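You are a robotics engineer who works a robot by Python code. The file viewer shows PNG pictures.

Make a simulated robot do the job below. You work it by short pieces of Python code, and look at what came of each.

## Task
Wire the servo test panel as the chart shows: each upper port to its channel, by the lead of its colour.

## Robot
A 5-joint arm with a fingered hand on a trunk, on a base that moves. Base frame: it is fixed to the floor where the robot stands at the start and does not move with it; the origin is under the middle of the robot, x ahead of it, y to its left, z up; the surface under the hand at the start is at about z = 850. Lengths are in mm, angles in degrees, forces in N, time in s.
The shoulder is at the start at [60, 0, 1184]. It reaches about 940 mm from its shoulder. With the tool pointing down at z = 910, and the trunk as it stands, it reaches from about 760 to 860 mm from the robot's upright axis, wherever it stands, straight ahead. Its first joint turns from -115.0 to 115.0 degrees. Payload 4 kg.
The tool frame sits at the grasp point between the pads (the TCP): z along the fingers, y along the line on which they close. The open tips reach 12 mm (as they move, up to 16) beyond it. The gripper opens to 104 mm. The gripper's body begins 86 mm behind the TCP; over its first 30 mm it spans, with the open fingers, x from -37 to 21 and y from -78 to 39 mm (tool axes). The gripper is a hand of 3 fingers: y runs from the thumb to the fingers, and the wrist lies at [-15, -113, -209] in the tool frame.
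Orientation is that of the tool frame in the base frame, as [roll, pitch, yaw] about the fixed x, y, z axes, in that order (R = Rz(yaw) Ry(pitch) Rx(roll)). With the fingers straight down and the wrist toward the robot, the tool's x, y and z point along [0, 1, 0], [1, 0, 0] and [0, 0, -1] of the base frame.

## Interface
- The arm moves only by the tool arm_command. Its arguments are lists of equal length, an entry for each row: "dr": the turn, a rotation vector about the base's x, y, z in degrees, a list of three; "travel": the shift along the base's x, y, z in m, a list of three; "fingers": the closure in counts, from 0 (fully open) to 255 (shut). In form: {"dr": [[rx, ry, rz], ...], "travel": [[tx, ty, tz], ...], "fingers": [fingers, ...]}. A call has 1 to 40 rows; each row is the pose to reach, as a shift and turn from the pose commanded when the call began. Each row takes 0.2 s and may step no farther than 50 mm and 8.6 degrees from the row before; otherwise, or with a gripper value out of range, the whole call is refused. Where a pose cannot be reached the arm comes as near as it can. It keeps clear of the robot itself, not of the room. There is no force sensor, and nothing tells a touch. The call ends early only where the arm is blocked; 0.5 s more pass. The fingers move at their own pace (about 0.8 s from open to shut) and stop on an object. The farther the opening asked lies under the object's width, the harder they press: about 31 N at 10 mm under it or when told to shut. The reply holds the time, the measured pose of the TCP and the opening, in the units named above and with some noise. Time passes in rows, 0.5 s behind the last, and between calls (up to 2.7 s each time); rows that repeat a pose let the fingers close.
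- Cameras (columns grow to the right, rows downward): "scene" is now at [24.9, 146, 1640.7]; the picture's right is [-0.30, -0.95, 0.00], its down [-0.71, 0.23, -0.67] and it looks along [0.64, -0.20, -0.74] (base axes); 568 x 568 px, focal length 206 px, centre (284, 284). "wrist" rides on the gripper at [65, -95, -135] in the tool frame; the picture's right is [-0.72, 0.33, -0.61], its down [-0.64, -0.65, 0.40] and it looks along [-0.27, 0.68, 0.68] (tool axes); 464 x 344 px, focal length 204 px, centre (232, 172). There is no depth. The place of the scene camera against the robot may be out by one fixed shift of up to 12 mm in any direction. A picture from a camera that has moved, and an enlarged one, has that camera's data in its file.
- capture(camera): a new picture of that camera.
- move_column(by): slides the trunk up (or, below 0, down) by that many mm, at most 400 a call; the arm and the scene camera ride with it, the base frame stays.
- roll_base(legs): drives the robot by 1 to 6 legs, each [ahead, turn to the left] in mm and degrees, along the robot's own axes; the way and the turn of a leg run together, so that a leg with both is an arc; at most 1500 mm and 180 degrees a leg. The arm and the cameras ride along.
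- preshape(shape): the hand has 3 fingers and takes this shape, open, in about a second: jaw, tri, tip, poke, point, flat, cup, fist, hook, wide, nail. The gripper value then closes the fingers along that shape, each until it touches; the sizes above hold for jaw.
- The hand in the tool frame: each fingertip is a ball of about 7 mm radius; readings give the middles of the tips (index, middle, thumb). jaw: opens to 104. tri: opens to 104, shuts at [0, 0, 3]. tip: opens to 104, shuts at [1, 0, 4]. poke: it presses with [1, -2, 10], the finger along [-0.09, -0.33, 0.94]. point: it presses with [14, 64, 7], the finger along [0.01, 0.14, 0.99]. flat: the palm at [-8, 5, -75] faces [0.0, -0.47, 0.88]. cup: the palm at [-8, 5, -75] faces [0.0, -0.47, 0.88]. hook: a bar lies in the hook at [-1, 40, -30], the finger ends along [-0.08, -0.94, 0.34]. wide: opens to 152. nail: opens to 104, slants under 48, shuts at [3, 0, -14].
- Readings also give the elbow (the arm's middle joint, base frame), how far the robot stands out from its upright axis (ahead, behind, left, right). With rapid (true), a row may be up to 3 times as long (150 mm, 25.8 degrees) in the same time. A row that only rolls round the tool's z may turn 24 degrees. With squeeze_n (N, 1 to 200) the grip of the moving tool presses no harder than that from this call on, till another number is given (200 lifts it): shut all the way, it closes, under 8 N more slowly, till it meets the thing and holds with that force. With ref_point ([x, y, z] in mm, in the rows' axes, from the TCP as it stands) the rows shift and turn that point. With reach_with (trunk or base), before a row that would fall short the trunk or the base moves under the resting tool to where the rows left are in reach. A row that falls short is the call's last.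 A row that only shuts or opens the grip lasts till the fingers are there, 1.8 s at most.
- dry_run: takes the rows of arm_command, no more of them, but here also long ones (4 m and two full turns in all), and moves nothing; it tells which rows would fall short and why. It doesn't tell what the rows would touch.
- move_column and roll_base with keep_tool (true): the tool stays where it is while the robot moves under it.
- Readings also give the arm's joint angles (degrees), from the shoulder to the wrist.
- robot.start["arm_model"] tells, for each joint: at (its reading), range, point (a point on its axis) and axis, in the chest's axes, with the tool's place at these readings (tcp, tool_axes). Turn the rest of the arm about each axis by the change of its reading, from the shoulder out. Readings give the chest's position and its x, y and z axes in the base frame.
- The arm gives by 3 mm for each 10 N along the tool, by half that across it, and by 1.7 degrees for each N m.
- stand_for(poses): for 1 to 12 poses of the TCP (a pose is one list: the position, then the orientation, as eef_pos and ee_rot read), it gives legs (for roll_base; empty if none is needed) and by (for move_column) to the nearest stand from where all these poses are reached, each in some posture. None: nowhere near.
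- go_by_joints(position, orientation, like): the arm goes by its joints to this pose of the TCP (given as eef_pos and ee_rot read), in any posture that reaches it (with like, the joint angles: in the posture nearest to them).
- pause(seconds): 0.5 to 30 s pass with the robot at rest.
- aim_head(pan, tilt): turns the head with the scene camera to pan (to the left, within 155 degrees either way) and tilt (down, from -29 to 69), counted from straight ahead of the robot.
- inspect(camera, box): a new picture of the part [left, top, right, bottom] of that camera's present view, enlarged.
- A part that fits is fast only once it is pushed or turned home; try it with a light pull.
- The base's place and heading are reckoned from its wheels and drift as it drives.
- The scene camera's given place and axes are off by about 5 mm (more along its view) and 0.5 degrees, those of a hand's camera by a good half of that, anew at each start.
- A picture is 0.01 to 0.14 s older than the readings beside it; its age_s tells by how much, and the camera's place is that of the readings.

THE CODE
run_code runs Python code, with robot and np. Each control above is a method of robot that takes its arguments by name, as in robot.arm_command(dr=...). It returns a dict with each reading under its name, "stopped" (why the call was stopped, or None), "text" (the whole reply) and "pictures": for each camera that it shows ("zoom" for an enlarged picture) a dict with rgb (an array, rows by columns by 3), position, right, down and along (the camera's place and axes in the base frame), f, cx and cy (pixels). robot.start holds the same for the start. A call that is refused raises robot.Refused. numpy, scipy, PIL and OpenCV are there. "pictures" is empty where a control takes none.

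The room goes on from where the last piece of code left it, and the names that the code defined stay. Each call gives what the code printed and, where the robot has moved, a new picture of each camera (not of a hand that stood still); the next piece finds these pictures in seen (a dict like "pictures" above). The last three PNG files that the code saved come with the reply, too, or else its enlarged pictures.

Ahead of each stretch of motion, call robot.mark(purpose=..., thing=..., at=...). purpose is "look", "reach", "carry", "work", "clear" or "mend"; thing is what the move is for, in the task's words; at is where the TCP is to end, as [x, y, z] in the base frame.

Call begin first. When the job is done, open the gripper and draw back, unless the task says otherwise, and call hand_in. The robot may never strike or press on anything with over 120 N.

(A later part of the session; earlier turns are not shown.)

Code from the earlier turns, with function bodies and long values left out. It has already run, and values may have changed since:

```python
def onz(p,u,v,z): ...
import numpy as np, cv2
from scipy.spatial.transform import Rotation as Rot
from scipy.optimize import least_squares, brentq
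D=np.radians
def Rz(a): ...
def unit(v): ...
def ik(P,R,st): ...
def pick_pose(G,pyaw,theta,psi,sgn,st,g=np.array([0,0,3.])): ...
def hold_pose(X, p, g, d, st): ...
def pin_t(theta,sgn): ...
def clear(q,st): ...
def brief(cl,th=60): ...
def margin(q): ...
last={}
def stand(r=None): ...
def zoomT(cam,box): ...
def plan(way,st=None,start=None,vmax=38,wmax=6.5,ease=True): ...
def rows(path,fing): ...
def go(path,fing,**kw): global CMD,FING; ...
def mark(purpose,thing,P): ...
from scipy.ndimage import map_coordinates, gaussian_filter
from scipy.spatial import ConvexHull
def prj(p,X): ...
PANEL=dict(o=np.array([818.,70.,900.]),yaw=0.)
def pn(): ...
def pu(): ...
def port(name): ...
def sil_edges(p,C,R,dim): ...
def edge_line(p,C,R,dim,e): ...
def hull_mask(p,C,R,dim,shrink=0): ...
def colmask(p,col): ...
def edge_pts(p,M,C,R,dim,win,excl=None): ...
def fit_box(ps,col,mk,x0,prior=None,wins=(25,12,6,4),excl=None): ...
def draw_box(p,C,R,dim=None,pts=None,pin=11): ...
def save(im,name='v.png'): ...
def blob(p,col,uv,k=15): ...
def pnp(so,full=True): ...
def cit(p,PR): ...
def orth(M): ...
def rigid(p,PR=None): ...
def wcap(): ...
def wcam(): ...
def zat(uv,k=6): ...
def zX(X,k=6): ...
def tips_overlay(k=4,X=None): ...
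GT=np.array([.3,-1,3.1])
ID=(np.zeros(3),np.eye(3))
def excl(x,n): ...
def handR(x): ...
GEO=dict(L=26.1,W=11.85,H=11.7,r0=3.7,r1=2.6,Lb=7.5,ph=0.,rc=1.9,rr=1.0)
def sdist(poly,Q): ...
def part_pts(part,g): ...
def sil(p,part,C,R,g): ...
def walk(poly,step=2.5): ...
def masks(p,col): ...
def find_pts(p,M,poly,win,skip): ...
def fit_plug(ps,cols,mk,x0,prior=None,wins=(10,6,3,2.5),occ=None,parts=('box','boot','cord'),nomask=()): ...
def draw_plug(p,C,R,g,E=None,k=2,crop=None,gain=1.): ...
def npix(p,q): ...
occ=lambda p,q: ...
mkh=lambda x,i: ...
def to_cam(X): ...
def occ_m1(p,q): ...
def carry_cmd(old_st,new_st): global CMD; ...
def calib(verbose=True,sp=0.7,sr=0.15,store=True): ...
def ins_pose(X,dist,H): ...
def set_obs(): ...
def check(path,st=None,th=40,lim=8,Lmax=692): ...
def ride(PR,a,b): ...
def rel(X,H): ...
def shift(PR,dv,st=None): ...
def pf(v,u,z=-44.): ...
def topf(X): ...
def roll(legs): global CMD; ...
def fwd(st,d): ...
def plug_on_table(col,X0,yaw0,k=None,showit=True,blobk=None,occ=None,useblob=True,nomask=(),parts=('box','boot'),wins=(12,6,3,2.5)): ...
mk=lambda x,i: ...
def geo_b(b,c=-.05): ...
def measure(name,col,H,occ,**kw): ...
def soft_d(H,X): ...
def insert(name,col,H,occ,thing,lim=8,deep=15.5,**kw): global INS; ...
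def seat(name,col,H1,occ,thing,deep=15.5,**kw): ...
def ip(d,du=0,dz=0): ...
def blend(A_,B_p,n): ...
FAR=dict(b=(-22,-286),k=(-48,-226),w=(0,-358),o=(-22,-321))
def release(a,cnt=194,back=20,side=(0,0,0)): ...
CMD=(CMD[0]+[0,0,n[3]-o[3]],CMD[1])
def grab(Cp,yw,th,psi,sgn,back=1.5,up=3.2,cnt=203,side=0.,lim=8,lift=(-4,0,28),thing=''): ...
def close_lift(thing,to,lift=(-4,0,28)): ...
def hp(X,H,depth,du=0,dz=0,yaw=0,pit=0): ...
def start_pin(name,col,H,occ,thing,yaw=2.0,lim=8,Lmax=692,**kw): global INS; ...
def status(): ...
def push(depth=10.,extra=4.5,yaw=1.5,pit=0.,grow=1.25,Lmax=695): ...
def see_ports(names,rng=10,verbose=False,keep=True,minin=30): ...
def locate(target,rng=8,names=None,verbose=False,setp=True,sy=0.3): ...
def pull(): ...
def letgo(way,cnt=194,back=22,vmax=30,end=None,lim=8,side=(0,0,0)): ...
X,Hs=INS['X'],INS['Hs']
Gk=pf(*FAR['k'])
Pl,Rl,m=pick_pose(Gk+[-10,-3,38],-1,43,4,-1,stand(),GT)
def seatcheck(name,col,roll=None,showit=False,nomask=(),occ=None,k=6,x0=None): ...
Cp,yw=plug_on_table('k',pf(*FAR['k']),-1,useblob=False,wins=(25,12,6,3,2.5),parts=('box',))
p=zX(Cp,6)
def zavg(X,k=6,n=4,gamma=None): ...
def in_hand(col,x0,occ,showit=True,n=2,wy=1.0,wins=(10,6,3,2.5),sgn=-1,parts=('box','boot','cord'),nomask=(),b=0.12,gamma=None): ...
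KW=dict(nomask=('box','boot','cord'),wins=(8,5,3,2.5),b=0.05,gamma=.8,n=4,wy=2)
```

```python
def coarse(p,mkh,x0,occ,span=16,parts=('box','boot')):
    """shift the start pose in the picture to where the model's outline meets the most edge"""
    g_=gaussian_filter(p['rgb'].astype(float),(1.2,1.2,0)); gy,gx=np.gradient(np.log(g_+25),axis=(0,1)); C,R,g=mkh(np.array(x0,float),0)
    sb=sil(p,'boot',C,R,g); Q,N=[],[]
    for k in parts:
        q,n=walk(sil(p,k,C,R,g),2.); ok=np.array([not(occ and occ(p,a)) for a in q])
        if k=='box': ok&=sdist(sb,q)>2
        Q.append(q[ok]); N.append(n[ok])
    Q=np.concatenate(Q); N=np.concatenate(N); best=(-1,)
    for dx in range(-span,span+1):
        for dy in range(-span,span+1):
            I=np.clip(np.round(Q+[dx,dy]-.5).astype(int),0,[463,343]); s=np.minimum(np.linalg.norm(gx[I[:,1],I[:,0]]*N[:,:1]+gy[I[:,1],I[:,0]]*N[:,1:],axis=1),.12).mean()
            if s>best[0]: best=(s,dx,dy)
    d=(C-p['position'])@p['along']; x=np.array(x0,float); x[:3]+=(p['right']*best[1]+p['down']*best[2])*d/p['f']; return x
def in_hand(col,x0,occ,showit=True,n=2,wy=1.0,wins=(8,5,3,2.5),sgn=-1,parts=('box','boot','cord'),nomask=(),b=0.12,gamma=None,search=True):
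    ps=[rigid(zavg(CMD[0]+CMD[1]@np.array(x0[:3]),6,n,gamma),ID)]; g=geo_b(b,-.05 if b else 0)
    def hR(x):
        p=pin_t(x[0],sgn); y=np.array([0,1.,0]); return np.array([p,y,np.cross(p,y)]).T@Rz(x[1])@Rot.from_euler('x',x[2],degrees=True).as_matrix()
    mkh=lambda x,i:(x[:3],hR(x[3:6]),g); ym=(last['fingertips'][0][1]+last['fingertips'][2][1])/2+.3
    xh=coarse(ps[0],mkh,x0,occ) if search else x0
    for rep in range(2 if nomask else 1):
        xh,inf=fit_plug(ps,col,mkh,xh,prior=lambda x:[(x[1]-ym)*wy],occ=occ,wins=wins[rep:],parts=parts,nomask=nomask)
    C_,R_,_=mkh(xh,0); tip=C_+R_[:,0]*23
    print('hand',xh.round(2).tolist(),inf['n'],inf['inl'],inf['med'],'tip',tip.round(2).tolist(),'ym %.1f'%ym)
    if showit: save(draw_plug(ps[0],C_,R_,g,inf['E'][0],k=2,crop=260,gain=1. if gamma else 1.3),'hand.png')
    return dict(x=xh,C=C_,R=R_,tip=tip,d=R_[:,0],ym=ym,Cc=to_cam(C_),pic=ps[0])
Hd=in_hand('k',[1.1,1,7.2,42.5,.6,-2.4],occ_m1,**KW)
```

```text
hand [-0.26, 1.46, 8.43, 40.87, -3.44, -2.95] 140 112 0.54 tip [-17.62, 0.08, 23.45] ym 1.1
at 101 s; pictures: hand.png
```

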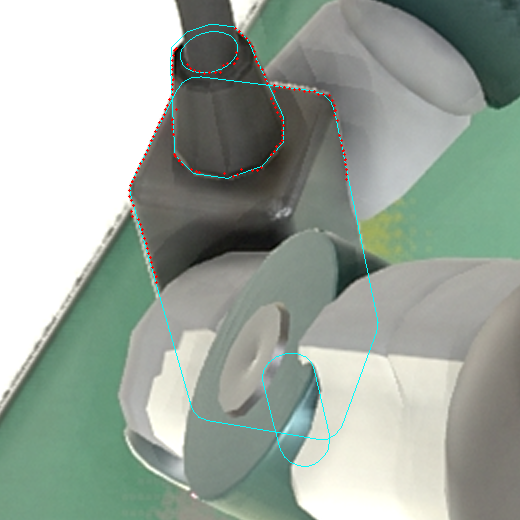

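```python
def approach(name,H,via=None,stand_off=7,vmax=26,lim=8):
    X=port(name); path=plan((via or [])+[ins_pose(X,stand_off+10,H),ins_pose(X,stand_off,H)],vmax=vmax); check(path,lim=lim); go(path,255); return locate(name)
X8=approach('L8',Hd,vmax=18)
KW['gamma']=None
def show_hand(H,k=3,gain=2.2):
    p=H['pic']; im=draw_plug(p,H['C'],H['R'],geo_b(.05),None,k=k,crop=330,gain=gain); raw=cv2.resize(np.clip(p['rgb']*gain,0,255).astype(np.uint8),None,fx=k,fy=k,interpolation=cv2.INTER_CUBIC)
    c=(prj(p,H['C'])*k).astype(int); l=int(np.clip(c[0]-330,0,464*k-660)); t=int(np.clip(c[1]-330,0,344*k-660)); print('crop',l,t); save(np.hstack([im[:480,100:560],raw[t:t+480,l+100:l+560]]),'hand.png')
KW['gamma']=.9; Hd=in_hand('k',Hd['x'],occ_m1,**KW); rel(X8,Hd); show_hand(Hd,gain=1.); print(last['fingertips'])
```

```text
rows 6 joint margin 58.1 Lmax 638 end q [  3.8  63.7  60.1   7.2 -59.1] {}
t 102.7 stopped None stand [ 196.4 -728.1   52.8 1132.7] tcp [768.4 -97.7 905.1] q [  3.8  63.6  60.4   7.1 -59.2] open 9.8
  off cmd [-1.6 -1.7 -0.4] [-0.1 -0.   0. ]
locate L8 L1L2L3L4L9U1U2U3U8 [807.45, -95.14, 899.69, 0.12, -0.02, -0.98] moved [1.82, 0.19, 0.52] sd [0.15, 0.06, 0.06] res 0.4
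hand [0.29, 1.84, 8.3, 42.01, -1.96, -2.19] 143 113 0.52 tip [-16.78, 1.05, 23.68] ym 1.1
tip rel socket [-9.36, 0.66, -1.32] dir err [1.4, -1.3]
crop 361 171
[[0.6, 10.9, 4.1], [-8.6, -2.1, -59.0], [-0.1, -9.4, 1.8]]
at 103 s; pictures: scene, wrist, hand.png
```

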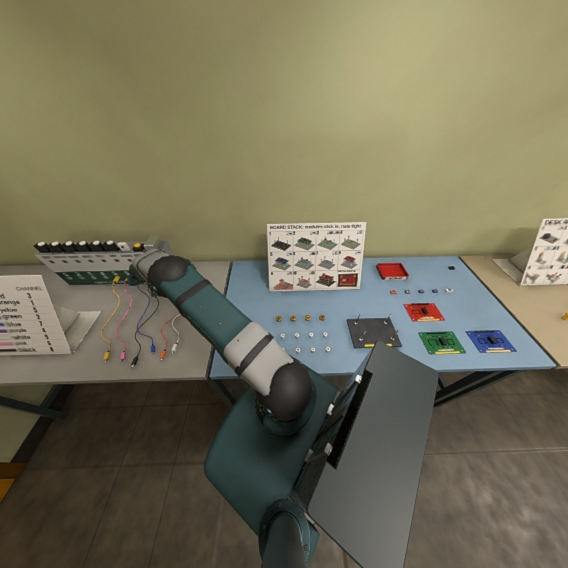

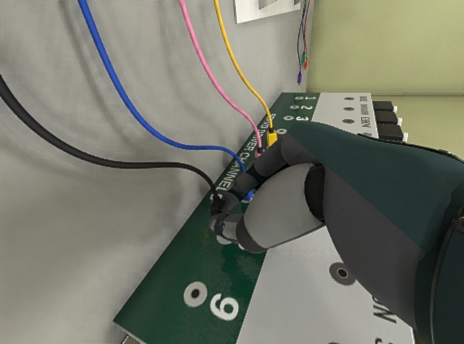

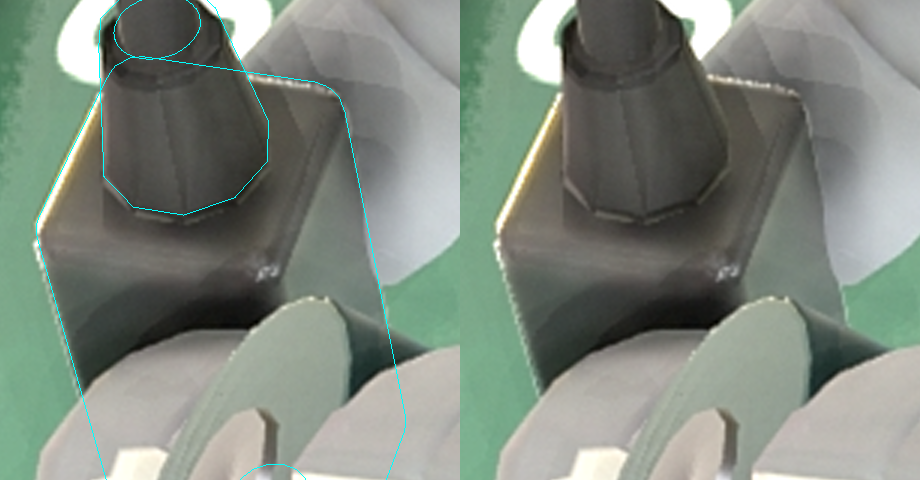

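```python
def manual(H,pts,org,k=3,sgn=-1,b=.08):
    p=H['pic']; g=geo_b(b,0); Q={n:(np.array(v,float)+org)/k for n,v in pts.items()}
    def hR(x):
        p_=pin_t(x[0],sgn); y=np.array([0,1.,0]); return np.array([p_,y,np.cross(p_,y)]).T@Rz(x[1])@Rot.from_euler('x',x[2],degrees=True).as_matrix()
    def res(x):
        C,R=x[:3],hR(x[3:]); o=[]
        for n,q in Q.items():
            if n=='rim': uv=prj(p,C+part_pts('boot',g)[10:]@R.T); s_=uv[ConvexHull(uv).vertices]
            else: s_=sil(p,n,C,R,g)
            o+=list(sdist(s_,q))
        return np.r_[o,(x[1]-H['ym'])*.7]
    s=least_squares(res,H['x'],loss='soft_l1'); x=s.x; R=hR(x[3:]); print('manual',x.round(2).tolist(),'tip',(x[:3]+23*R[:,0]).round(2).tolist(),s.fun.round(1))
    return dict(H,x=x,C=x[:3],R=R,tip=x[:3]+23*R[:,0],d=R[:,0])
Hman=manual(Hd,dict(box=[(558,97),(527,157),(497,220),(496,247),(516,315),(540,392),(710,73),(745,80),(780,86),(803,98),(838,280),(846,315)],
 boot=[(563,180),(592,212),(642,221),(693,204),(728,167),(728,127),(562,110),(705,65)],rim=[(565,62),(595,84),(625,89),(665,73),(687,43)],cord=[(583,50),(600,65),(620,68),(645,57)]),(361+100-460,171))
rel(X8,Hman); show_hand(Hman,gain=1.)
```

```text
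manual [1.08, 1.17, 7.12, 44.4, 0.57, -0.87] tip [-15.36, 1.4, 23.21] [-0.4  0.1 -0.   0.4 -0.1 -1.  -0.3 -0.4 -0.1  0.4 -0.2  0.4  1.   0.5 -0.4 -1.1 -0.6 -1.   1.1  0.7  1.5  1.5  2.   2.1  2.3 -1.1 -1.4 -1.4 -2.5
  0.1]
tip rel socket [-10.77, 0.87, -1.92] dir err [3.7, -3.9]
crop 358 166
at 103 s; pictures: hand.png
```

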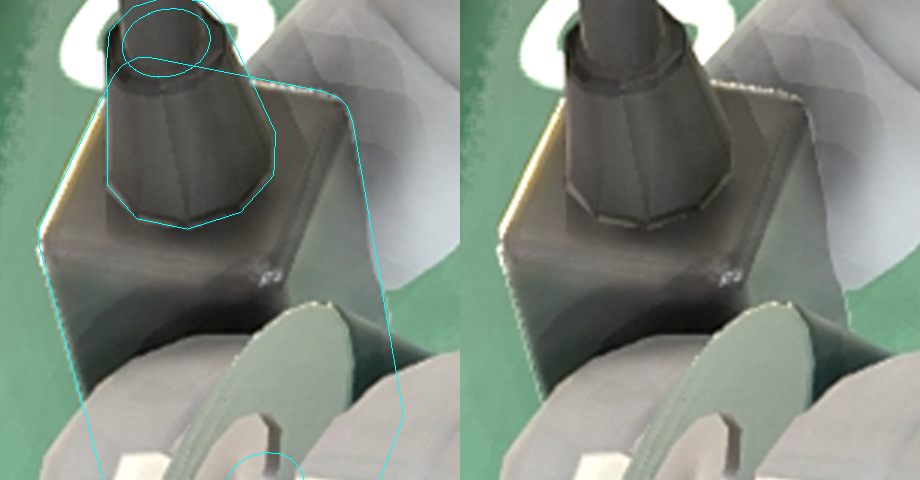

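```python
Hm=dict(Hman,tip=.6*Hman['tip']+.4*Hd['tip'],d=unit(.6*Hman['d']+.4*Hd['d']),x=.6*Hman['x']+.4*Hd['x'])
start_pin('L8','k',Hm,occ_m1,"black lead's plug into channel 8",yaw=2.5,**KW); show_hand(INS['H'],gain=1.)
```

```text
rows 2 joint margin 54.9 Lmax 646 end q [  5.1  66.   56.9   5.2 -60.7] {'panel': (22, 'finger')}
t 104.4 stopped None stand [ 195.9 -728.1   52.8 1132.7] tcp [784.6 -97.9 907.8] q [  4.6  64.6  59.7   3.7 -60.1] open 9.7
  off cmd [-1.7  0.2  2. ] [-0.4  0.3  0.1]
locate L8 L1L2L3L4L9U1U2U3U4U8 [809.13, -97.0, 899.01, 0.41, -0.19, -1.11] moved [1.68, -1.86, -0.68] sd [0.16, 0.07, 0.07] res 0.6
hand [0.73, 1.49, 8.16, 43.11, -4.63, -0.18] 152 122 0.47 tip [-16.0, -0.36, 23.83] ym 1.2
tip rel socket [5.22, -0.78, 0.5] dir err [-1.7, 0.5]
  lag [ 1.7 -1.8 -0.7] tips [0.5, 11.0, 3.0] [0.6, -9.2, 3.0]
crop 360 188
at 104 s; pictures: scene, wrist, hand.png
```

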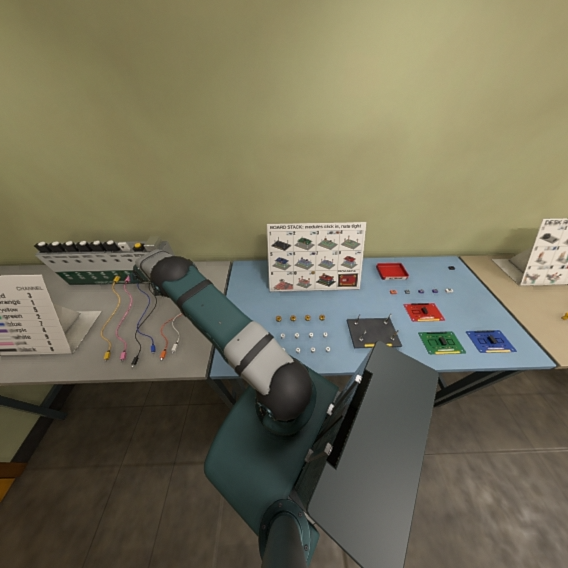

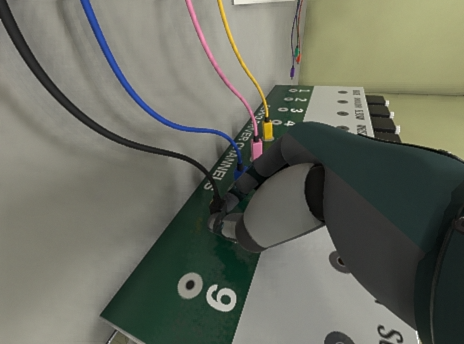

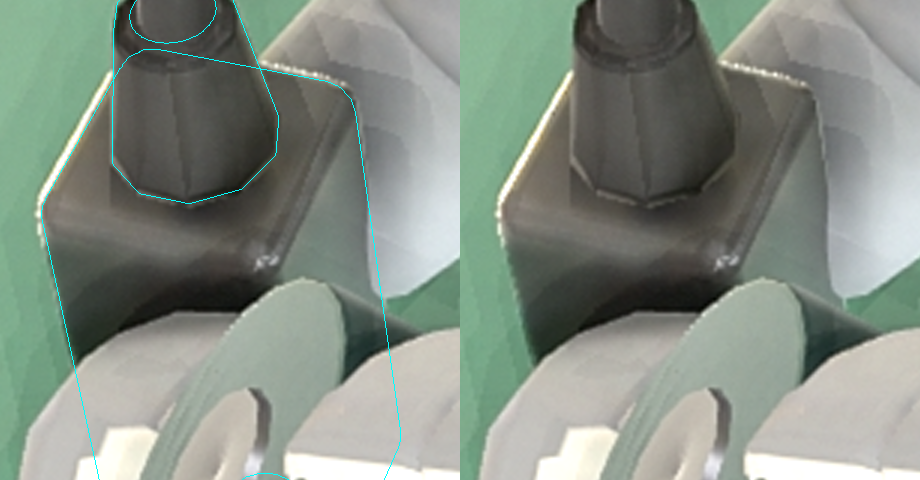

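```python
def pull(k_=-3.8,bias=0.):
    X,H,r0,lag=INS['X'],INS['H'],INS['r'].copy(),INS['lag'].copy(); d=r0[0]
    cur=CMD[1].T@pn(); Hs=dict(H,d=cur); INS['Hs']=Hs
    path=[hp(X,Hs,d+k,du=lag[1]*w,dz=lag[2]*w) for k,w in ((1.5,.7),(-1.8,.35),(k_,.1))]; INS['neutral']=hp(X,Hs,d-1.6,du=lag[1]*.2,dz=lag[2]*.3)
    mark("work","light pull on "+INS['thing'].split(' into')[0],path[-1][0]); go(path,255); r1=status()
    ok=r1[0]>r0[0]-.9 and r1[0]>8.5; print('HOLDS' if ok else 'SLIPPED?'); return ok
r_=push(extra=6,yaw=2.5)
if r_[0]>9.3 and INS['lag'][0]>3.3: pull()
```

```text
rows 6 joint margin 47.9 Lmax 661 end q [  5.1  68.2  49.9  16.2 -66.9] {'panel': (21, 'thumb')}
t 106.1 stopped None stand [ 194.3 -727.6   52.8 1132.8] tcp [790.  -97.4 907.9] q [  4.7  68.   50.   16.6 -66.7] open 8.4
  off cmd [-5.5  1.9  2. ] [-0.2  0.4  0.2]
locate L8 L9U8 [811.51, -98.33, 898.3, 0.11, -0.01, -0.98] moved [4.06, -3.19, -1.39] sd [0.29, 0.09, 0.07] res 0.0
hand [2.07, 2.02, 7.41, 44.06, -7.29, 3.72] 156 118 0.38 tip [-14.32, -0.9, 23.27] ym 1.6
tip rel socket [10.36, -0.35, 0.31] dir err [-0.3, -0.4]
  lag [ 4.1 -3.1 -1.4] tips [0.5, 11.0, 3.0] [2.7, -8.5, 2.2]
t 107.1 stopped None stand [ 195.2 -728.9   52.7 1132.3] tcp [789.3 -97.7 908.1] q [  4.5  67.5  51.2  15.5 -66.3] open 8.1
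  off cmd [ 1.6 -1.5  1.3] [-0.4  0.3 -0. ]
locate L8 L1L2L3L9U1U2U3U8 [805.14, -95.37, 899.87, 0.4, -0.26, -1.03] moved [-2.31, -0.23, 0.18] sd [0.13, 0.06, 0.06] res 0.3
hand [0.79, 1.32, 8.33, 43.23, -6.29, 1.75] 148 113 0.41 tip [-15.87, -1.2, 23.99] ym 1.1
tip rel socket [10.51, -0.04, 0.25] dir err [0.8, 0.2]
  lag [-2.3 -0.3  0.2] tips [0.5, 11.0, 3.0] [1.1, -9.4, 2.5]
HOLDS
at 107 s; pictures: scene, wrist, hand.png
```

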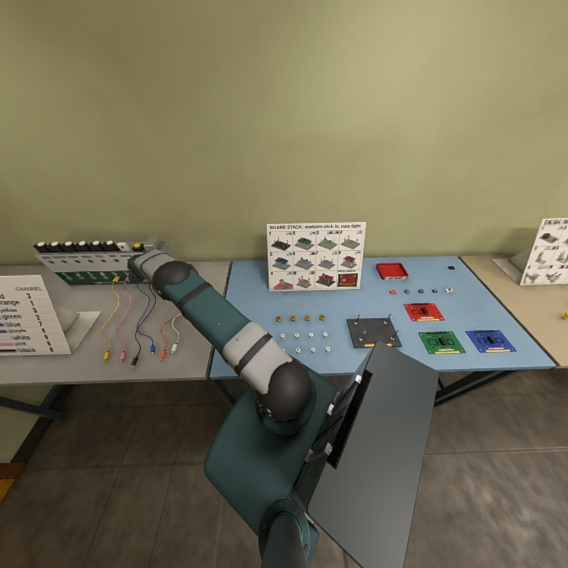

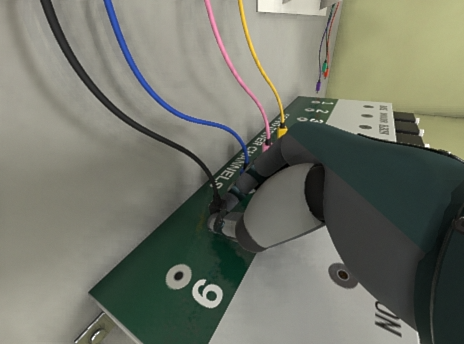

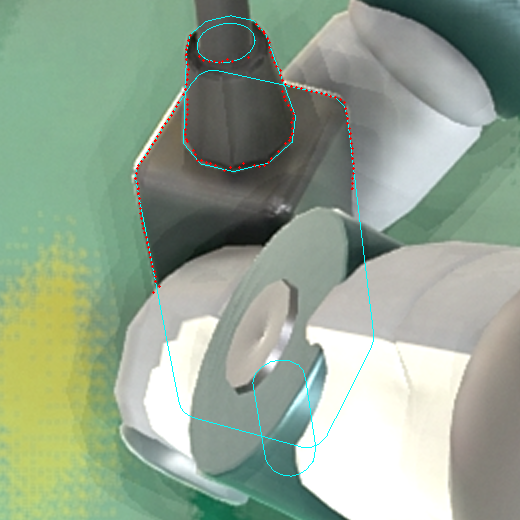

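```python
Gw=pf(0,-360); Pl,Rl,m=pick_pose(Gw+[-10,-3,38],-1,47,4,-1,stand(),GT)
w2=pick_pose(pf(-55,-270,25),-1,45,4,-1,stand(),GT)[:2]
letgo([shift(INS['neutral'],[-40,-45,38]),w2,(Pl,Rl)],end=200)
locate('L9',rng=10); set_obs()
p=zX(pf(0,-360),4); save(cv2.resize(p['rgb'],None,fx=2,fy=2,interpolation=cv2.INTER_CUBIC),'k.png')
def sc(*a,**k):
    try: return seatcheck(*a,**k)
    except Exception as e: print('no view',a); return np.zeros((340,340,3))
save(np.hstack([sc('L5','y',-29),sc('L6','p',-31),sc('L7','b'),sc('L8','k',nomask=('box','boot','cord'))]),'seat.png')
```

```text
rows 13 joint margin 48.8 Lmax 659 end q [ 15.8  48.4  97.5 -20.1 -64.1] {'panel': (27, 'thumb')}
t 110.3 stopped None stand [ 195.  -728.9   52.8 1132.3] tcp [ 791.2 -292.4  897.6] q [ 15.9  48.3  97.6 -19.9 -64.2] open 21.7
  off cmd [-1.  -0.7  1.7] [-0.2  0.1 -0. ]
locate L9 L1L2L3L9U1U2U3U4U5U6U7U8 [805.6, -150.66, 900.19, 0.23, -0.21, -0.96] moved [-0.9, -0.52, 0.5] sd [0.17, 0.22, 0.06] res 0.1
seat L5 y gap 0.32 [0.0, 0.1, 0.2, -2.4, -36.7] 83 77
seat L6 p gap 0.68 [0.0, 0.2, 0.0, -0.4, -36.6] 88 84
seat L7 b gap 0.25 [0.1, 0.4, 3.2, 0.2, -1.8] 137 131
seat L8 k gap 0.54 [0.1, 0.4, 2.1, 1.4, -7.1] 181 156
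at 110 s; pictures: scene, wrist, k.png, seat.png
```

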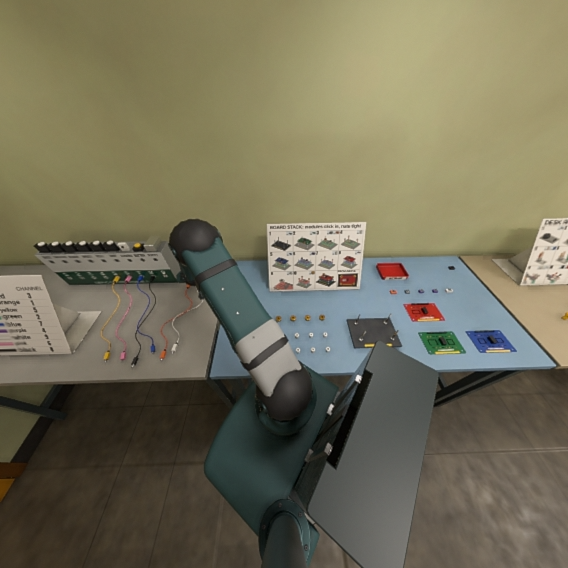

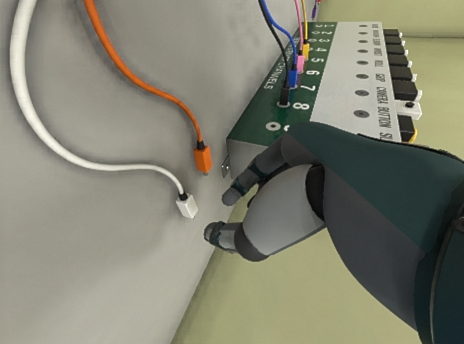

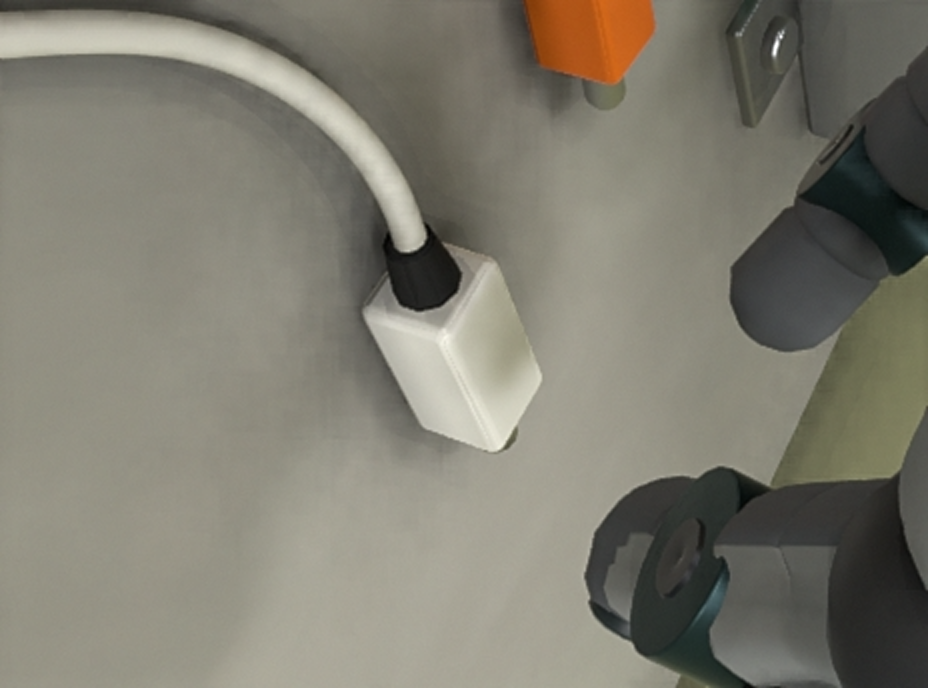

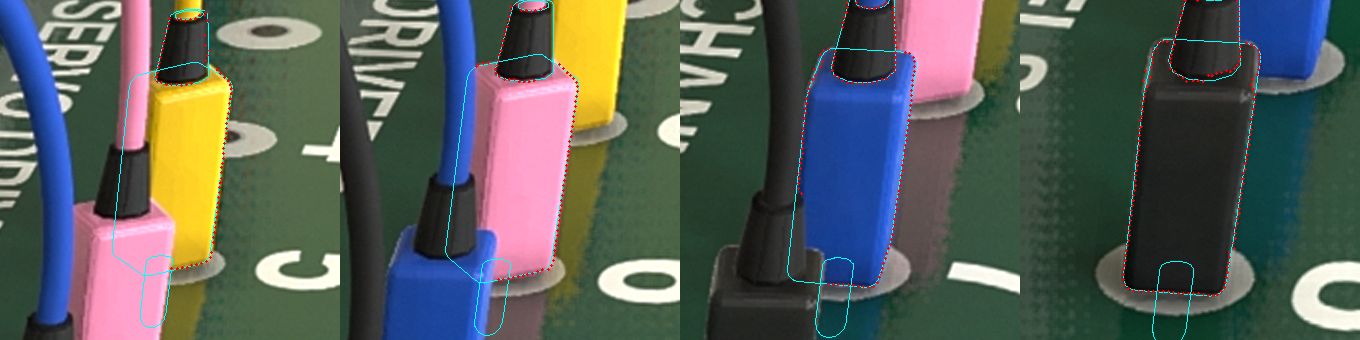

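```python
X0=onz(p,226,175,PANEL['o'][2]-44)
Cp,yw=plug_on_table('w',X0,-1,useblob=False,wins=(12,6,3,2.5),nomask=('box',))
assert abs(yw+1)<3
PRg=grab(Cp,yw,47,4,-1,cnt=200,side=-1,thing="white lead's plug")
close_lift("white lead's plug to channel 9",port('L9'),(-22,6,34))
KWW=dict(nomask=('box','cord'),wins=(8,5,3,2.5))
Hd=in_hand('w',[1.1,0,7.2,46.3,.6,-2.4],occ_m1,**KWW)
```

```text
plug w [801.82, -291.84, -1.13, 0.21, -0.19, -0.03] 144 135 0.11 panel frame [  -1.4 -361.2  -43.8]
mis -6.2
rows 5 joint margin 50.2 Lmax 525 end q [ 16.2  53.4  94.7 -22.3 -64.1] {'table': (22, 'finger')}
t 111.5 stopped None stand [ 195.2 -729.    52.8 1132.3] tcp [ 798.  -293.1  863.6] q [ 16.2  53.2  95.  -22.1 -64.4] open 22.9
  off cmd [-0.4 -1.7  1.7] [-0.4  0.1  0.1]
[[-0.3, 17.8, 4.0], [-8.6, -4.2, -46.9], [-0.1, -19.5, 2.8]]
t 112.6 stopped None stand [ 194.6 -727.8   52.8 1134.4] tcp [ 798.1 -291.5  867.8] q [ 16.2  53.   94.9 -22.2 -64.4] open 9.8
  off cmd [-0.3 -0.1  5.9] [-0.  -0.2  0.2]
[[7.8, 7.6, 4.3], [-8.5, -3.3, -50.4], [-1.9, -10.0, 1.6]]
t 114.3 stopped None stand [ 195.8 -728.    52.8 1133.1] tcp [ 775.8 -286.1  894.7] q [ 14.8  47.4  99.9 -21.2 -64. ] open 7.5
  off cmd [-0.6 -0.7 -1.2] [0.  0.2 0. ]
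[[4.2, -6.7, -3.2], [-9.2, -3.2, -60.2], [13.6, 7.6, -4.6]]
hand [1.7, 0.45, 2.94, 46.03, -0.97, -2.35] 57 33 0.73 tip [-14.26, 0.06, 19.5] ym 0.7
at 114 s; pictures: scene, wrist, plug.png, tips.png, hand.png
```

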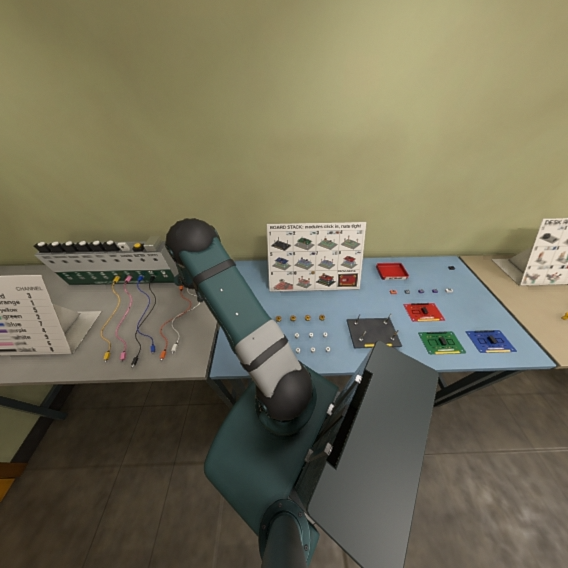

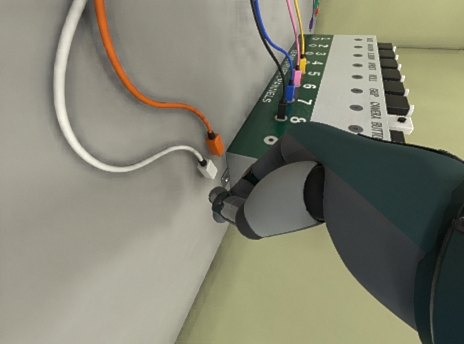

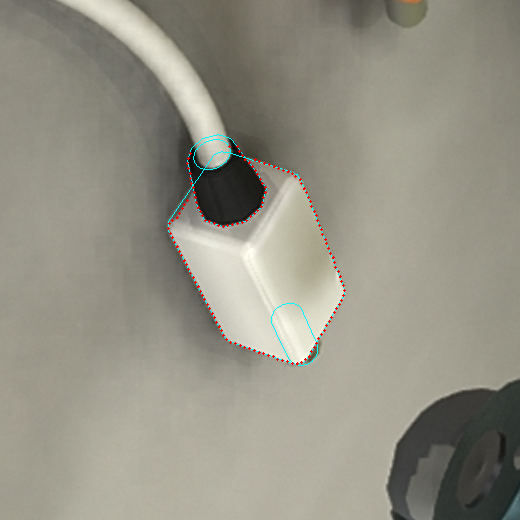

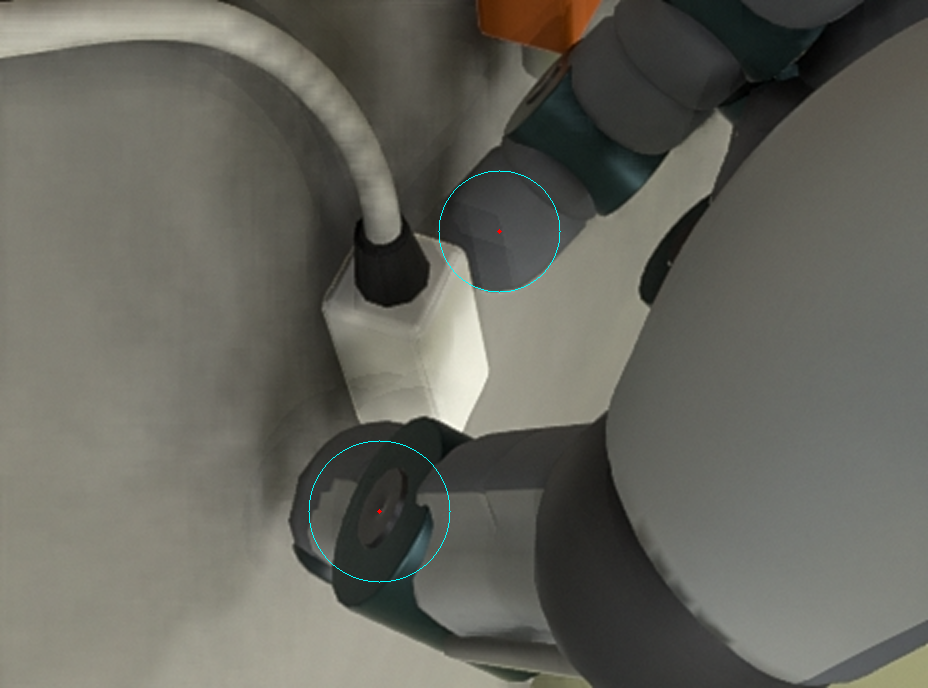

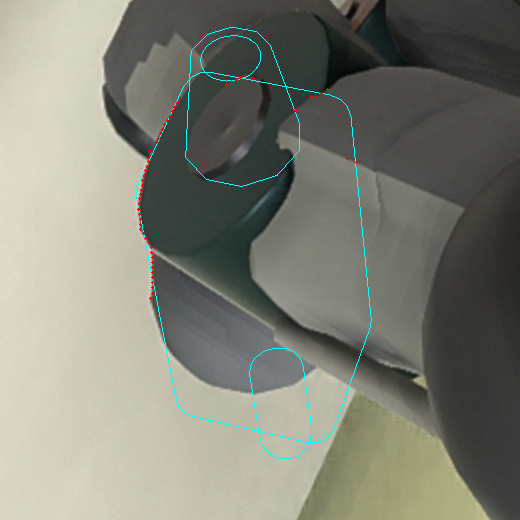

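```python
mark("mend","white lead's plug",CMD[0])
go([CMD],198); print(last['fingertips'])
locate('L9',rng=10)
W=wcam(); X0=onz(W,207,169,PANEL['o'][2]-44); print(topf(X0))
Cp,yw=plug_on_table('w',X0,-15,useblob=False,wins=(16,10,6,3,2.5),nomask=('box',))
Co,yo=plug_on_table('o',pf(-23,-322),-1,showit=False)
p=zX(X0,2.5); save(cv2.resize(p['rgb'],None,fx=2,fy=2,interpolation=cv2.INTER_CUBIC),'k.png')
```

```text
t 115.4 stopped None stand [ 195.8 -728.    52.8 1133.1] tcp [ 775.7 -286.   894.8] q [ 14.8  47.4  99.8 -21.2 -64. ] open 20.8
  off cmd [-0.7 -0.7 -1.1] [0.  0.2 0. ]
[[-0.6, 18.3, 4.0], [-8.7, -4.0, -46.6], [0.8, -20.2, 3.2]]
locate L9 L1L2L3L9U1U2U3U4U5U6U7U8 [804.63, -150.32, 899.84, 0.03, -0.18, -0.91] moved [-0.97, 0.34, -0.35] sd [0.19, 0.22, 0.06] res 0.1
[ -22.5 -312.2  -44. ]
plug w [779.69, -240.45, -16.94, 0.24, -0.31, -0.06] 77 31 1.21 panel frame [ -23.5 -310.5  -43.8]
plug o [767.24, -218.23, 13.31, 0.26, -0.22, -0.08] 112 112 0.11 panel frame [ -36.3 -288.5  -43.7]
at 115 s; pictures: scene, wrist, plug.png, k.png
```

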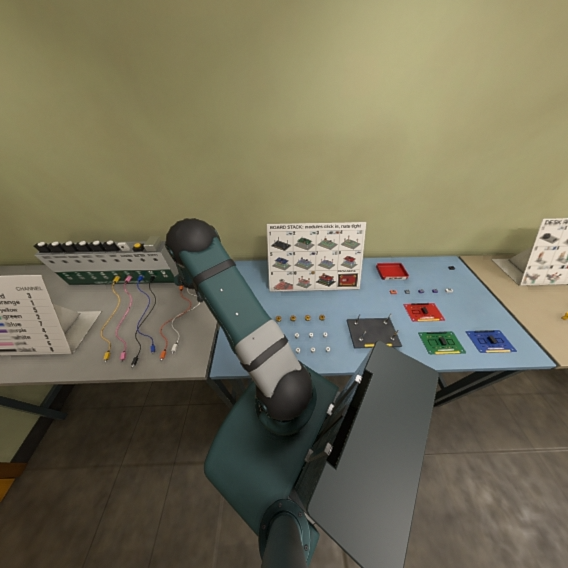

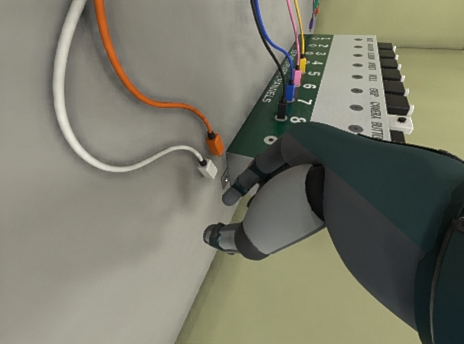

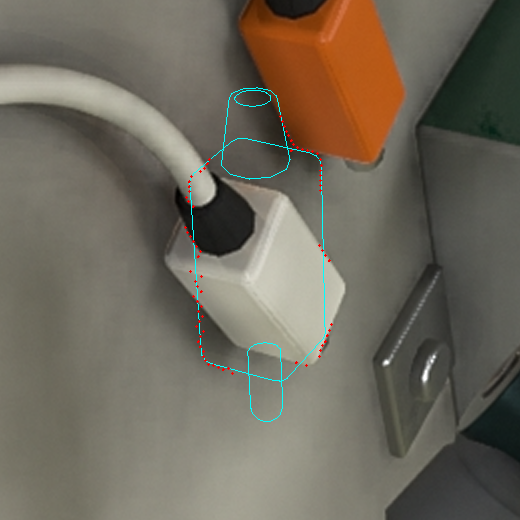

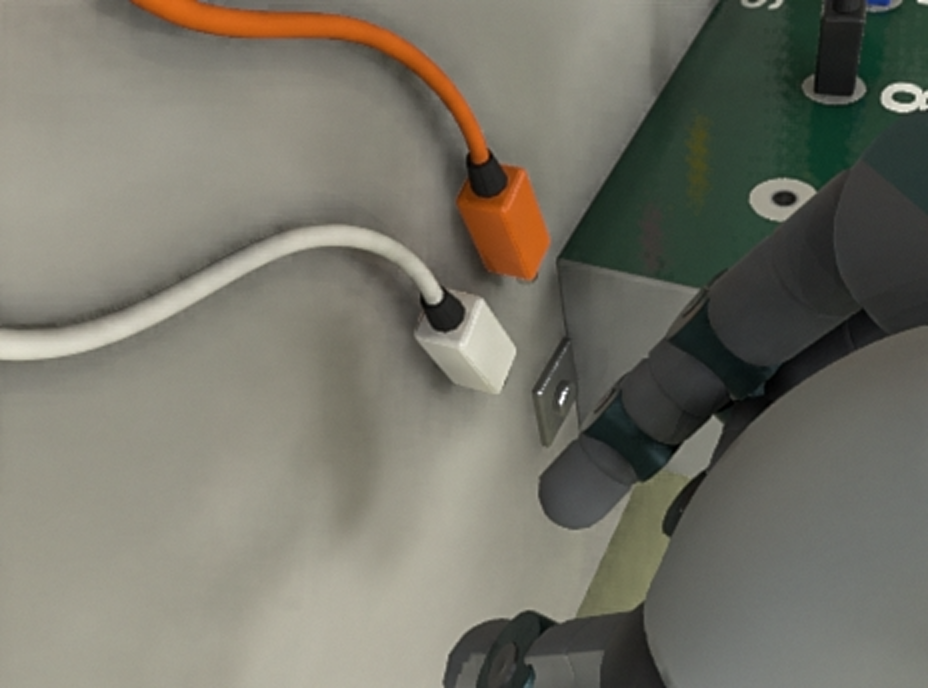

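```python
Cw,yww=plug_on_table('w',X0+[2,-2,0],12,useblob=False,wins=(12,6,3,2.5),nomask=('box',),showit=False)
FAR['w']=tuple(topf(Cw)[:2])
Sa=zoomT('scene',[95,270,205,380]); save(Sa['rgb'],'a.png')
print(prj(Sa,port('L5')-pn()*13),prj(Sa,port('L8')-pn()*13))
```

```text
plug w [781.06, -241.31, 18.75, 0.3, -0.28, -0.13] 134 130 0.15 panel frame [ -22.1 -311.4  -43.7]
[110.8  46.4] [297.6  43.1]
at 115 s; pictures: a.png
```

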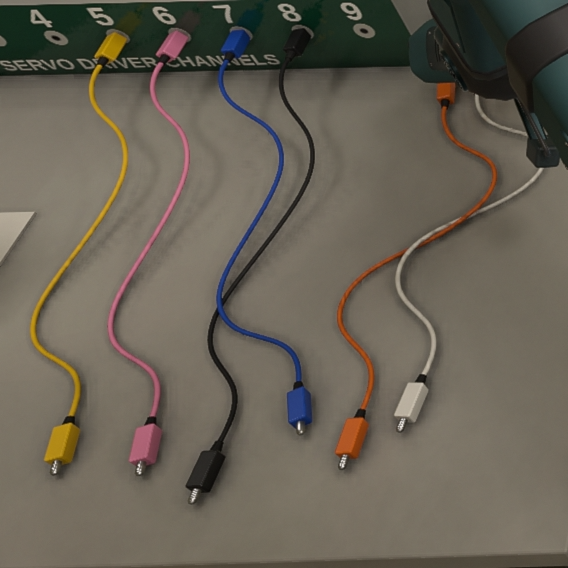

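```python
def scene_plug(S,front,rear,off=np.zeros(3)):
    z=PANEL['o'][2]-44; a=onz(S,*front,z)+off; b=onz(S,*rear,z)+off; d=unit(a-b); C=a-d*23
    return topf(C)[:2], np.degrees(np.arctan2(d[1],d[0]))-PANEL['yaw']
NP={}
for k,(f_,r_) in dict(y=((55,474),(70,418)),p=((140,475),(152,418)),k=((192,503),(219,442)),b=((301,434),(298,383)),o=((342,470),(361,410)),w=((400,431),(423,375))).items():
    NP[k]=scene_plug(Sa,f_,r_); print(k,NP[k][0],round(NP[k][1]%360,1))
NP.update(r=(np.array([-340,585.]),180),g=(np.array([-367,538.]),180),v=(np.array([-322,481.]),180))
def ev_pick(col,th,psi,sgn,s2,pos=None):
    (v,u),yw=pos or NP[col]
    try: P,R,m=pick_pose(pf(v,u,-41),yw+PANEL['yaw'],th,psi,sgn,s2,GT)
    except Exception: return col+' none'
    q,o,L=ik(P,R,s2); c=clear(q,s2); c.pop('table'); k=min(c,key=lambda k:c[k][0])
    return '%s mis %5.1f L %.0f mar %3.0f %s %s'%(col,m,L,margin(q),k,c[k])
def ev_ins(nm,th,sgn,s2):
    d=pin_t(th,sgn); g=np.array([0,-.5,3.5])+3.3*np.array([-sgn*np.sin(D(th)),0,np.cos(D(th))])+24.5*d; w={}; Lm=0; mm=999
    for dep,yaw in ((-15,0),(0,0),(11,0),(11,-sgn*7)):
        try: P,R=hold_pose(port(nm)+pn()*dep,Rz(yaw)@pn(),g,d,s2)
        except Exception: return nm+' none'
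        q,o,L=ik(P,R,s2); Lm=max(Lm,L); mm=min(mm,margin(q))
        for k,v in clear(q,s2).items():
            if k not in w or v[0]<w[k][0]: w[k]=v
    return '%s L %.0f mar %3.0f %s'%(nm,Lm,mm,brief(w,35))
for s2 in [(200,170,30,1400),(200,250,0,1400)]:
    print(s2)
    for nm in ('L1','L2','L3','L4'):
        for th in (18,24): print('  ',th,ev_ins(nm,th,-1,s2))
    for c_ in 'rgv': print('  ',ev_pick(c_,22,-2,-1,s2))
    for c_ in 'ypkbw': print('  ',ev_pick(c_,30,-2,1,s2))
    print('  far',ev_pick('w',35,-2,1,s2,(FAR['w'],19.7)))
    for nm in ('L9','U1','U3','U5','U7','U9'): print('  ',ev_ins(nm,35 if nm=='L9' else 30,1,s2))
```

```text
y [-360.3 -118.7] 196.0
p [-362.4 -177.9] 196.1
k [-381.8 -228.7] 181.1
b [-336.7 -274.5] 204.3
o [-361.5 -321.4] 183.4
w [-334.2 -354.9] 176.6
(200, 170, 30, 1400)
   18 L1 L 573 mar  59 {'chart': (29, 'cam'), 'panel': (9, 'palm'), 'servos': (11, 'flange')}
   24 L1 L 556 mar  54 {'chart': (17, 'cam'), 'panel': (13, 'finger'), 'servos': (26, 'flange')}
   18 L2 L 564 mar  57 {'chart': (28, 'cam'), 'panel': (5, 'finger'), 'servos': (11, 'flange')}
   24 L2 L 548 mar  52 {'chart': (16, 'cam'), 'panel': (9, 'finger'), 'servos': (26, 'flange')}
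   18 L3 L 560 mar  55 {'chart': (27, 'cam'), 'panel': (5, 'finger'), 'servos': (11, 'flange')}
   24 L3 L 545 mar  52 {'chart': (15, 'cam'), 'panel': (9, 'finger'), 'servos': (26, 'flange')}
   18 L4 L 561 mar  56 {'chart': (26, 'cam'), 'panel': (5, 'finger'), 'servos': (11, 'flange')}
   24 L4 L 545 mar  52 {'chart': (15, 'cam'), 'panel': (9, 'finger'), 'servos': (26, 'flange')}
   r mis  -0.5 L 733 mar  10 wall (20, 'fore')
   g mis  -0.1 L 686 mar  25 wall (38, 'fore')
   v mis  -8.8 L 662 mar  25 chart (-8, 'knuckle')
   y mis  -2.2 L 600 mar  34 chart (81, 'knuckle')
   p mis  -9.6 L 638 mar  30 chart (144, 'knuckle')
   k mis  -1.6 L 666 mar  23 chart (201, 'knuckle')
   b mis -23.0 L 718 mar  10 chart (199, 'fore')
   w mis   0.1 L 782 mar  10 chart (231, 'fore')
  far w mis  -8.1 L 639 mar  39 panel (47, 'thumb')
   L9 L 591 mar  44 {'panel': (23, 'thumb'), 'servos': (25, 'cam')}
   U1 L 470 mar  34 {'chart': (30, 'flange'), 'panel': (20, 'finger'), 'servos': (28, 'finger')}
   U3 L 467 mar  34 {'chart': (30, 'flange'), 'panel': (20, 'finger'), 'servos': (28, 'finger')}
   U5 L 482 mar  37 {'panel': (20, 'finger'), 'servos': (28, 'finger')}
   U7 L 513 mar  44 {'panel': (20, 'finger'), 'servos': (28, 'finger')}
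   U9 L 559 mar  44 {'panel': (21, 'finger'), 'servos': (28, 'thumb')}
(200, 250, 0, 1400)
   18 L1 L 559 mar  55 {'chart': (29, 'cam'), 'panel': (9, 'palm'), 'servos': (11, 'flange')}
   24 L1 L 543 mar  51 {'chart': (17, 'cam'), 'panel': (14, 'finger'), 'servos': (26, 'flange')}
   18 L2 L 554 mar  54 {'chart': (28, 'cam'), 'panel': (5, 'finger'), 'servos': (11, 'flange')}
   24 L2 L 538 mar  50 {'chart': (16, 'cam'), 'panel': (9, 'finger'), 'servos': (26, 'flange')}
   18 L3 L 554 mar  54 {'chart': (27, 'cam'), 'panel': (5, 'finger'), 'servos': (11, 'flange')}
   24 L3 L 538 mar  50 {'chart': (15, 'cam'), 'panel': (9, 'finger'), 'servos': (26, 'flange')}
   18 L4 L 558 mar  55 {'chart': (27, 'cam'), 'panel': (5, 'finger'), 'servos': (11, 'flange')}
   24 L4 L 543 mar  51 {'chart': (15, 'cam'), 'panel': (9, 'finger'), 'servos': (26, 'flange')}
   r mis  -2.5 L 691 mar  25 wall (-5, 'fore')
   g mis  -2.2 L 645 mar  25 wall (41, 'fore')
   v mis -12.1 L 623 mar  25 chart (-9, 'knuckle')
   y mis  -9.1 L 629 mar  34 chart (85, 'knuckle')
   p mis -15.0 L 670 mar  32 chart (148, 'knuckle')
   k mis  -5.9 L 702 mar  10 chart (193, 'fore')
   b mis -27.0 L 754 mar  10 chart (189, 'fore')
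   w mis  -3.1 L 820 mar  10 chart (217, 'fore')
  far w mis -11.4 L 661 mar  48 panel (43, 'cam')
   L9 L 609 mar  69 {'panel': (23, 'thumb'), 'servos': (23, 'cam')}
   U1 L 460 mar  32 {'chart': (31, 'flange'), 'panel': (20, 'finger'), 'servos': (28, 'finger')}
   U3 L 465 mar  33 {'chart': (31, 'flange'), 'panel': (20, 'finger'), 'servos': (28, 'finger')}
   U5 L 488 mar  38 {'chart': (34, 'flange'), 'panel': (20, 'finger'), 'servos': (28, 'finger')}
   U7 L 526 mar  47 {'panel': (20, 'finger'), 'servos': (28, 'finger')}
   U9 L 579 mar  60 {'panel': (20, 'thumb'), 'servos': (28, 'thumb')}
at 115 s; pictures: none, as the robot has not moved
```

```python
print(ev_pick('o',24,-2,-1,stand()))
Go=pf(*NP['o'][0]); yo=NP['o'][1]+PANEL['yaw']
Pl,Rl,m=pick_pose(Go+[8,3,42],yo,24,-2,-1,stand(),GT)
path=plan([(Pl,Rl)],vmax=34,wmax=7.8); k=len(path)//2
mid=shift(path[k],[0,0,70]); path=plan([mid,(Pl,Rl)],vmax=34,wmax=7.8); check(path,th=60)
print(np.array([ik(*p_,stand())[0] for p_ in path[::5]])); print(robot.dry_run(**rows(path[:40],200))['text'][:200])
```

```text
o mis  -2.0 L 626 mar  19 chart (172, 'fore')
rows 30 joint margin 14.8 Lmax 629 end q [ -9.7  61.   63.8 100.2 144.8] {}
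[[ 14.5  46.2  99.9 -18.6 -60.7]
 [ 12.9  39.1  95.4   9.3 -26.2]
 [ 11.2  38.3  88.6  33.5   8.7]
 [  8.4  40.   83.6  53.8  44.6]
 [  3.5  43.9  79.3  72.   82.1]
 [ -4.   52.4  71.9  89.4 121.1]]
every row is in reach
fingertips at the last pose, as now bent (base frame): [[320.0, -410.0, 899.0], [340.0, -393.0, 948.0], [334.0, -375.0, 899.0]]
at 115 s; pictures: scene, wrist
```

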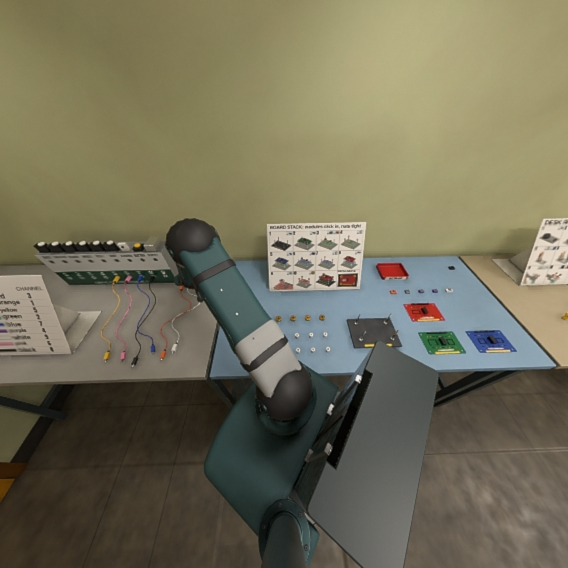

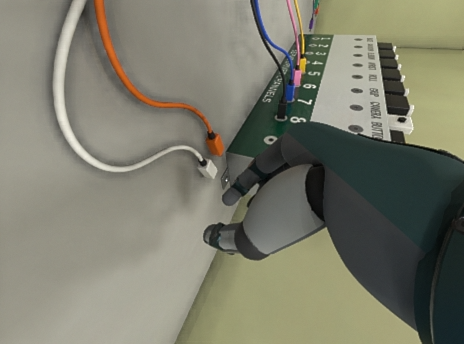

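```python
def plug_on_table(col,X0,yaw0,k=None,showit=True,blobk=None,occ=None,useblob=True,nomask=(),parts=('box','boot'),wins=(12,6,3,2.5),wz=6,wt=2):
    zt=PANEL['o'][2]-50; W=wcam(); d=(X0-W['position'])@W['along']; k=k or float(np.clip(d/48,2,6))
    p=zX(X0,k); X=X0
    if useblob:
        X=onz(p,*blob(p,col,prj(p,X0),blobk or int(p['f']/d*8)|1),zt+6); p=zX(X,k)
    mk=lambda x,i:(np.array([x[0],x[1],zt+6+x[3]]),Rot.from_euler('ZYX',[x[2],x[4],x[5]],degrees=True).as_matrix(),GEO)
    best=None
    for dy in (0,-12,12,-25,25):
        try: x,inf=fit_plug([p],col,mk,[X[0],X[1],yaw0+dy,0,0,0],prior=lambda x:[(x[3]-.3)*wz,x[4]*wt,x[5]*wt],parts=parts,occ=occ,nomask=nomask,wins=wins)
        except ValueError: continue
        if best is None or inf['inl']>best[1]['inl']: best=(x,inf)
        if inf['inl']>.85*inf['n'] and inf['n']>90: break
    x,inf=best
    print('plug',col,x.round(2).tolist(),inf['n'],inf['inl'],inf['med'],'panel frame',topf(mk(x,0)[0]))
    if showit: save(draw_plug(p,*mk(x,0),inf['E'][0],k=2,crop=260),'plug.png')
    return mk(x,0)[0],x[2]
mark("reach","orange lead's plug",Go); go(path,200)
Cp,yw=plug_on_table('o',Go,yo); Cp2,yw2=plug_on_table('o',Cp,yw,wz=.3,showit=False)
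```

```text
t 121.9 stopped None stand [ 195.9 -727.8   52.8 1133.1] tcp [ 449.8 -243.8  900.5] q [ -9.8  60.8  64.  100.  144.9] open 20.9
  off cmd [-0.8  0.1 -0.3] [ 0.1 -0.1  0. ]
plug o [440.03, -246.74, -179.59, 0.39, 0.06, -0.22] 148 146 0.23 panel frame [-363.  -322.2  -43.6]
plug o [440.9, -246.08, -179.29, 1.33, 0.44, -0.13] 150 148 0.15 panel frame [-362.2 -321.5  -42.7]
at 122 s; pictures: scene, wrist, plug.png
```

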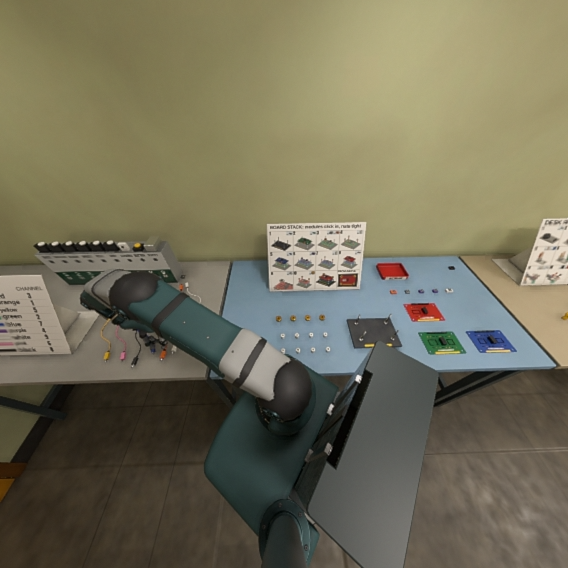

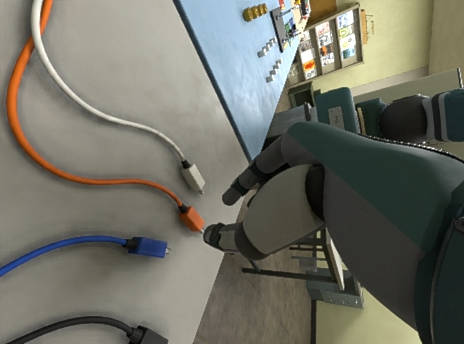

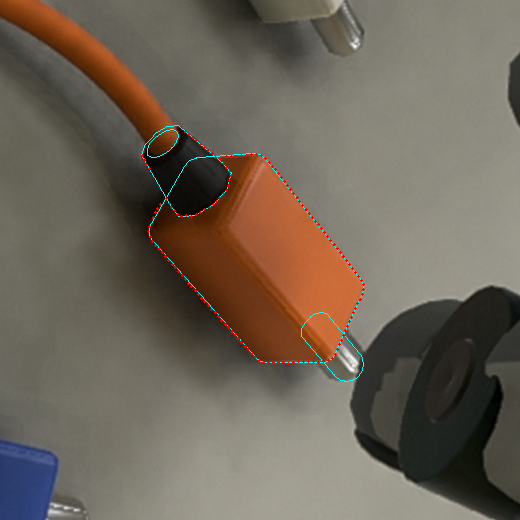

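```python
PRg=grab(Cp2,yw2,24,-2,-1,up=2.4,cnt=200,thing="orange lead's plug")
def occ_none(p,q): return False
go([CMD],255,squeeze_n=12); print(last['fingertips'])
p=zX(CMD[0],5); save(cv2.resize(p['rgb'],None,fx=2,fy=2,interpolation=cv2.INTER_CUBIC),'k.png')
```

```text
mis -0.3
rows 6 joint margin 15.5 Lmax 627 end q [-10.3  64.   64.7  96.2 144.8] {'table': (33, 'thumb')}
t 123.5 stopped None stand [ 195.8 -728.    52.8 1133.1] tcp [ 444.2 -247.9  864.1] q [-10.1  63.8  64.9  96.  144.7] open 20.9
  off cmd [ 0.8 -1.   1.5] [0.3 0.  0. ]
[[-0.6, 18.3, 4.0], [-8.7, -4.0, -46.6], [0.8, -20.2, 3.2]]
t 125.0 stopped None stand [ 195.7 -727.9   52.8 1133.1] tcp [ 444.2 -247.9  864.1] q [-10.1  63.7  65.   96.  144.7] open 7.7
  off cmd [ 0.8 -1.   1.5] [0.3 0.  0. ]
[[0.8, 11.2, 4.1], [-7.6, -3.2, -52.7], [-0.3, -9.5, 3.1]]
at 125 s; pictures: scene, wrist, tips.png, k.png
```

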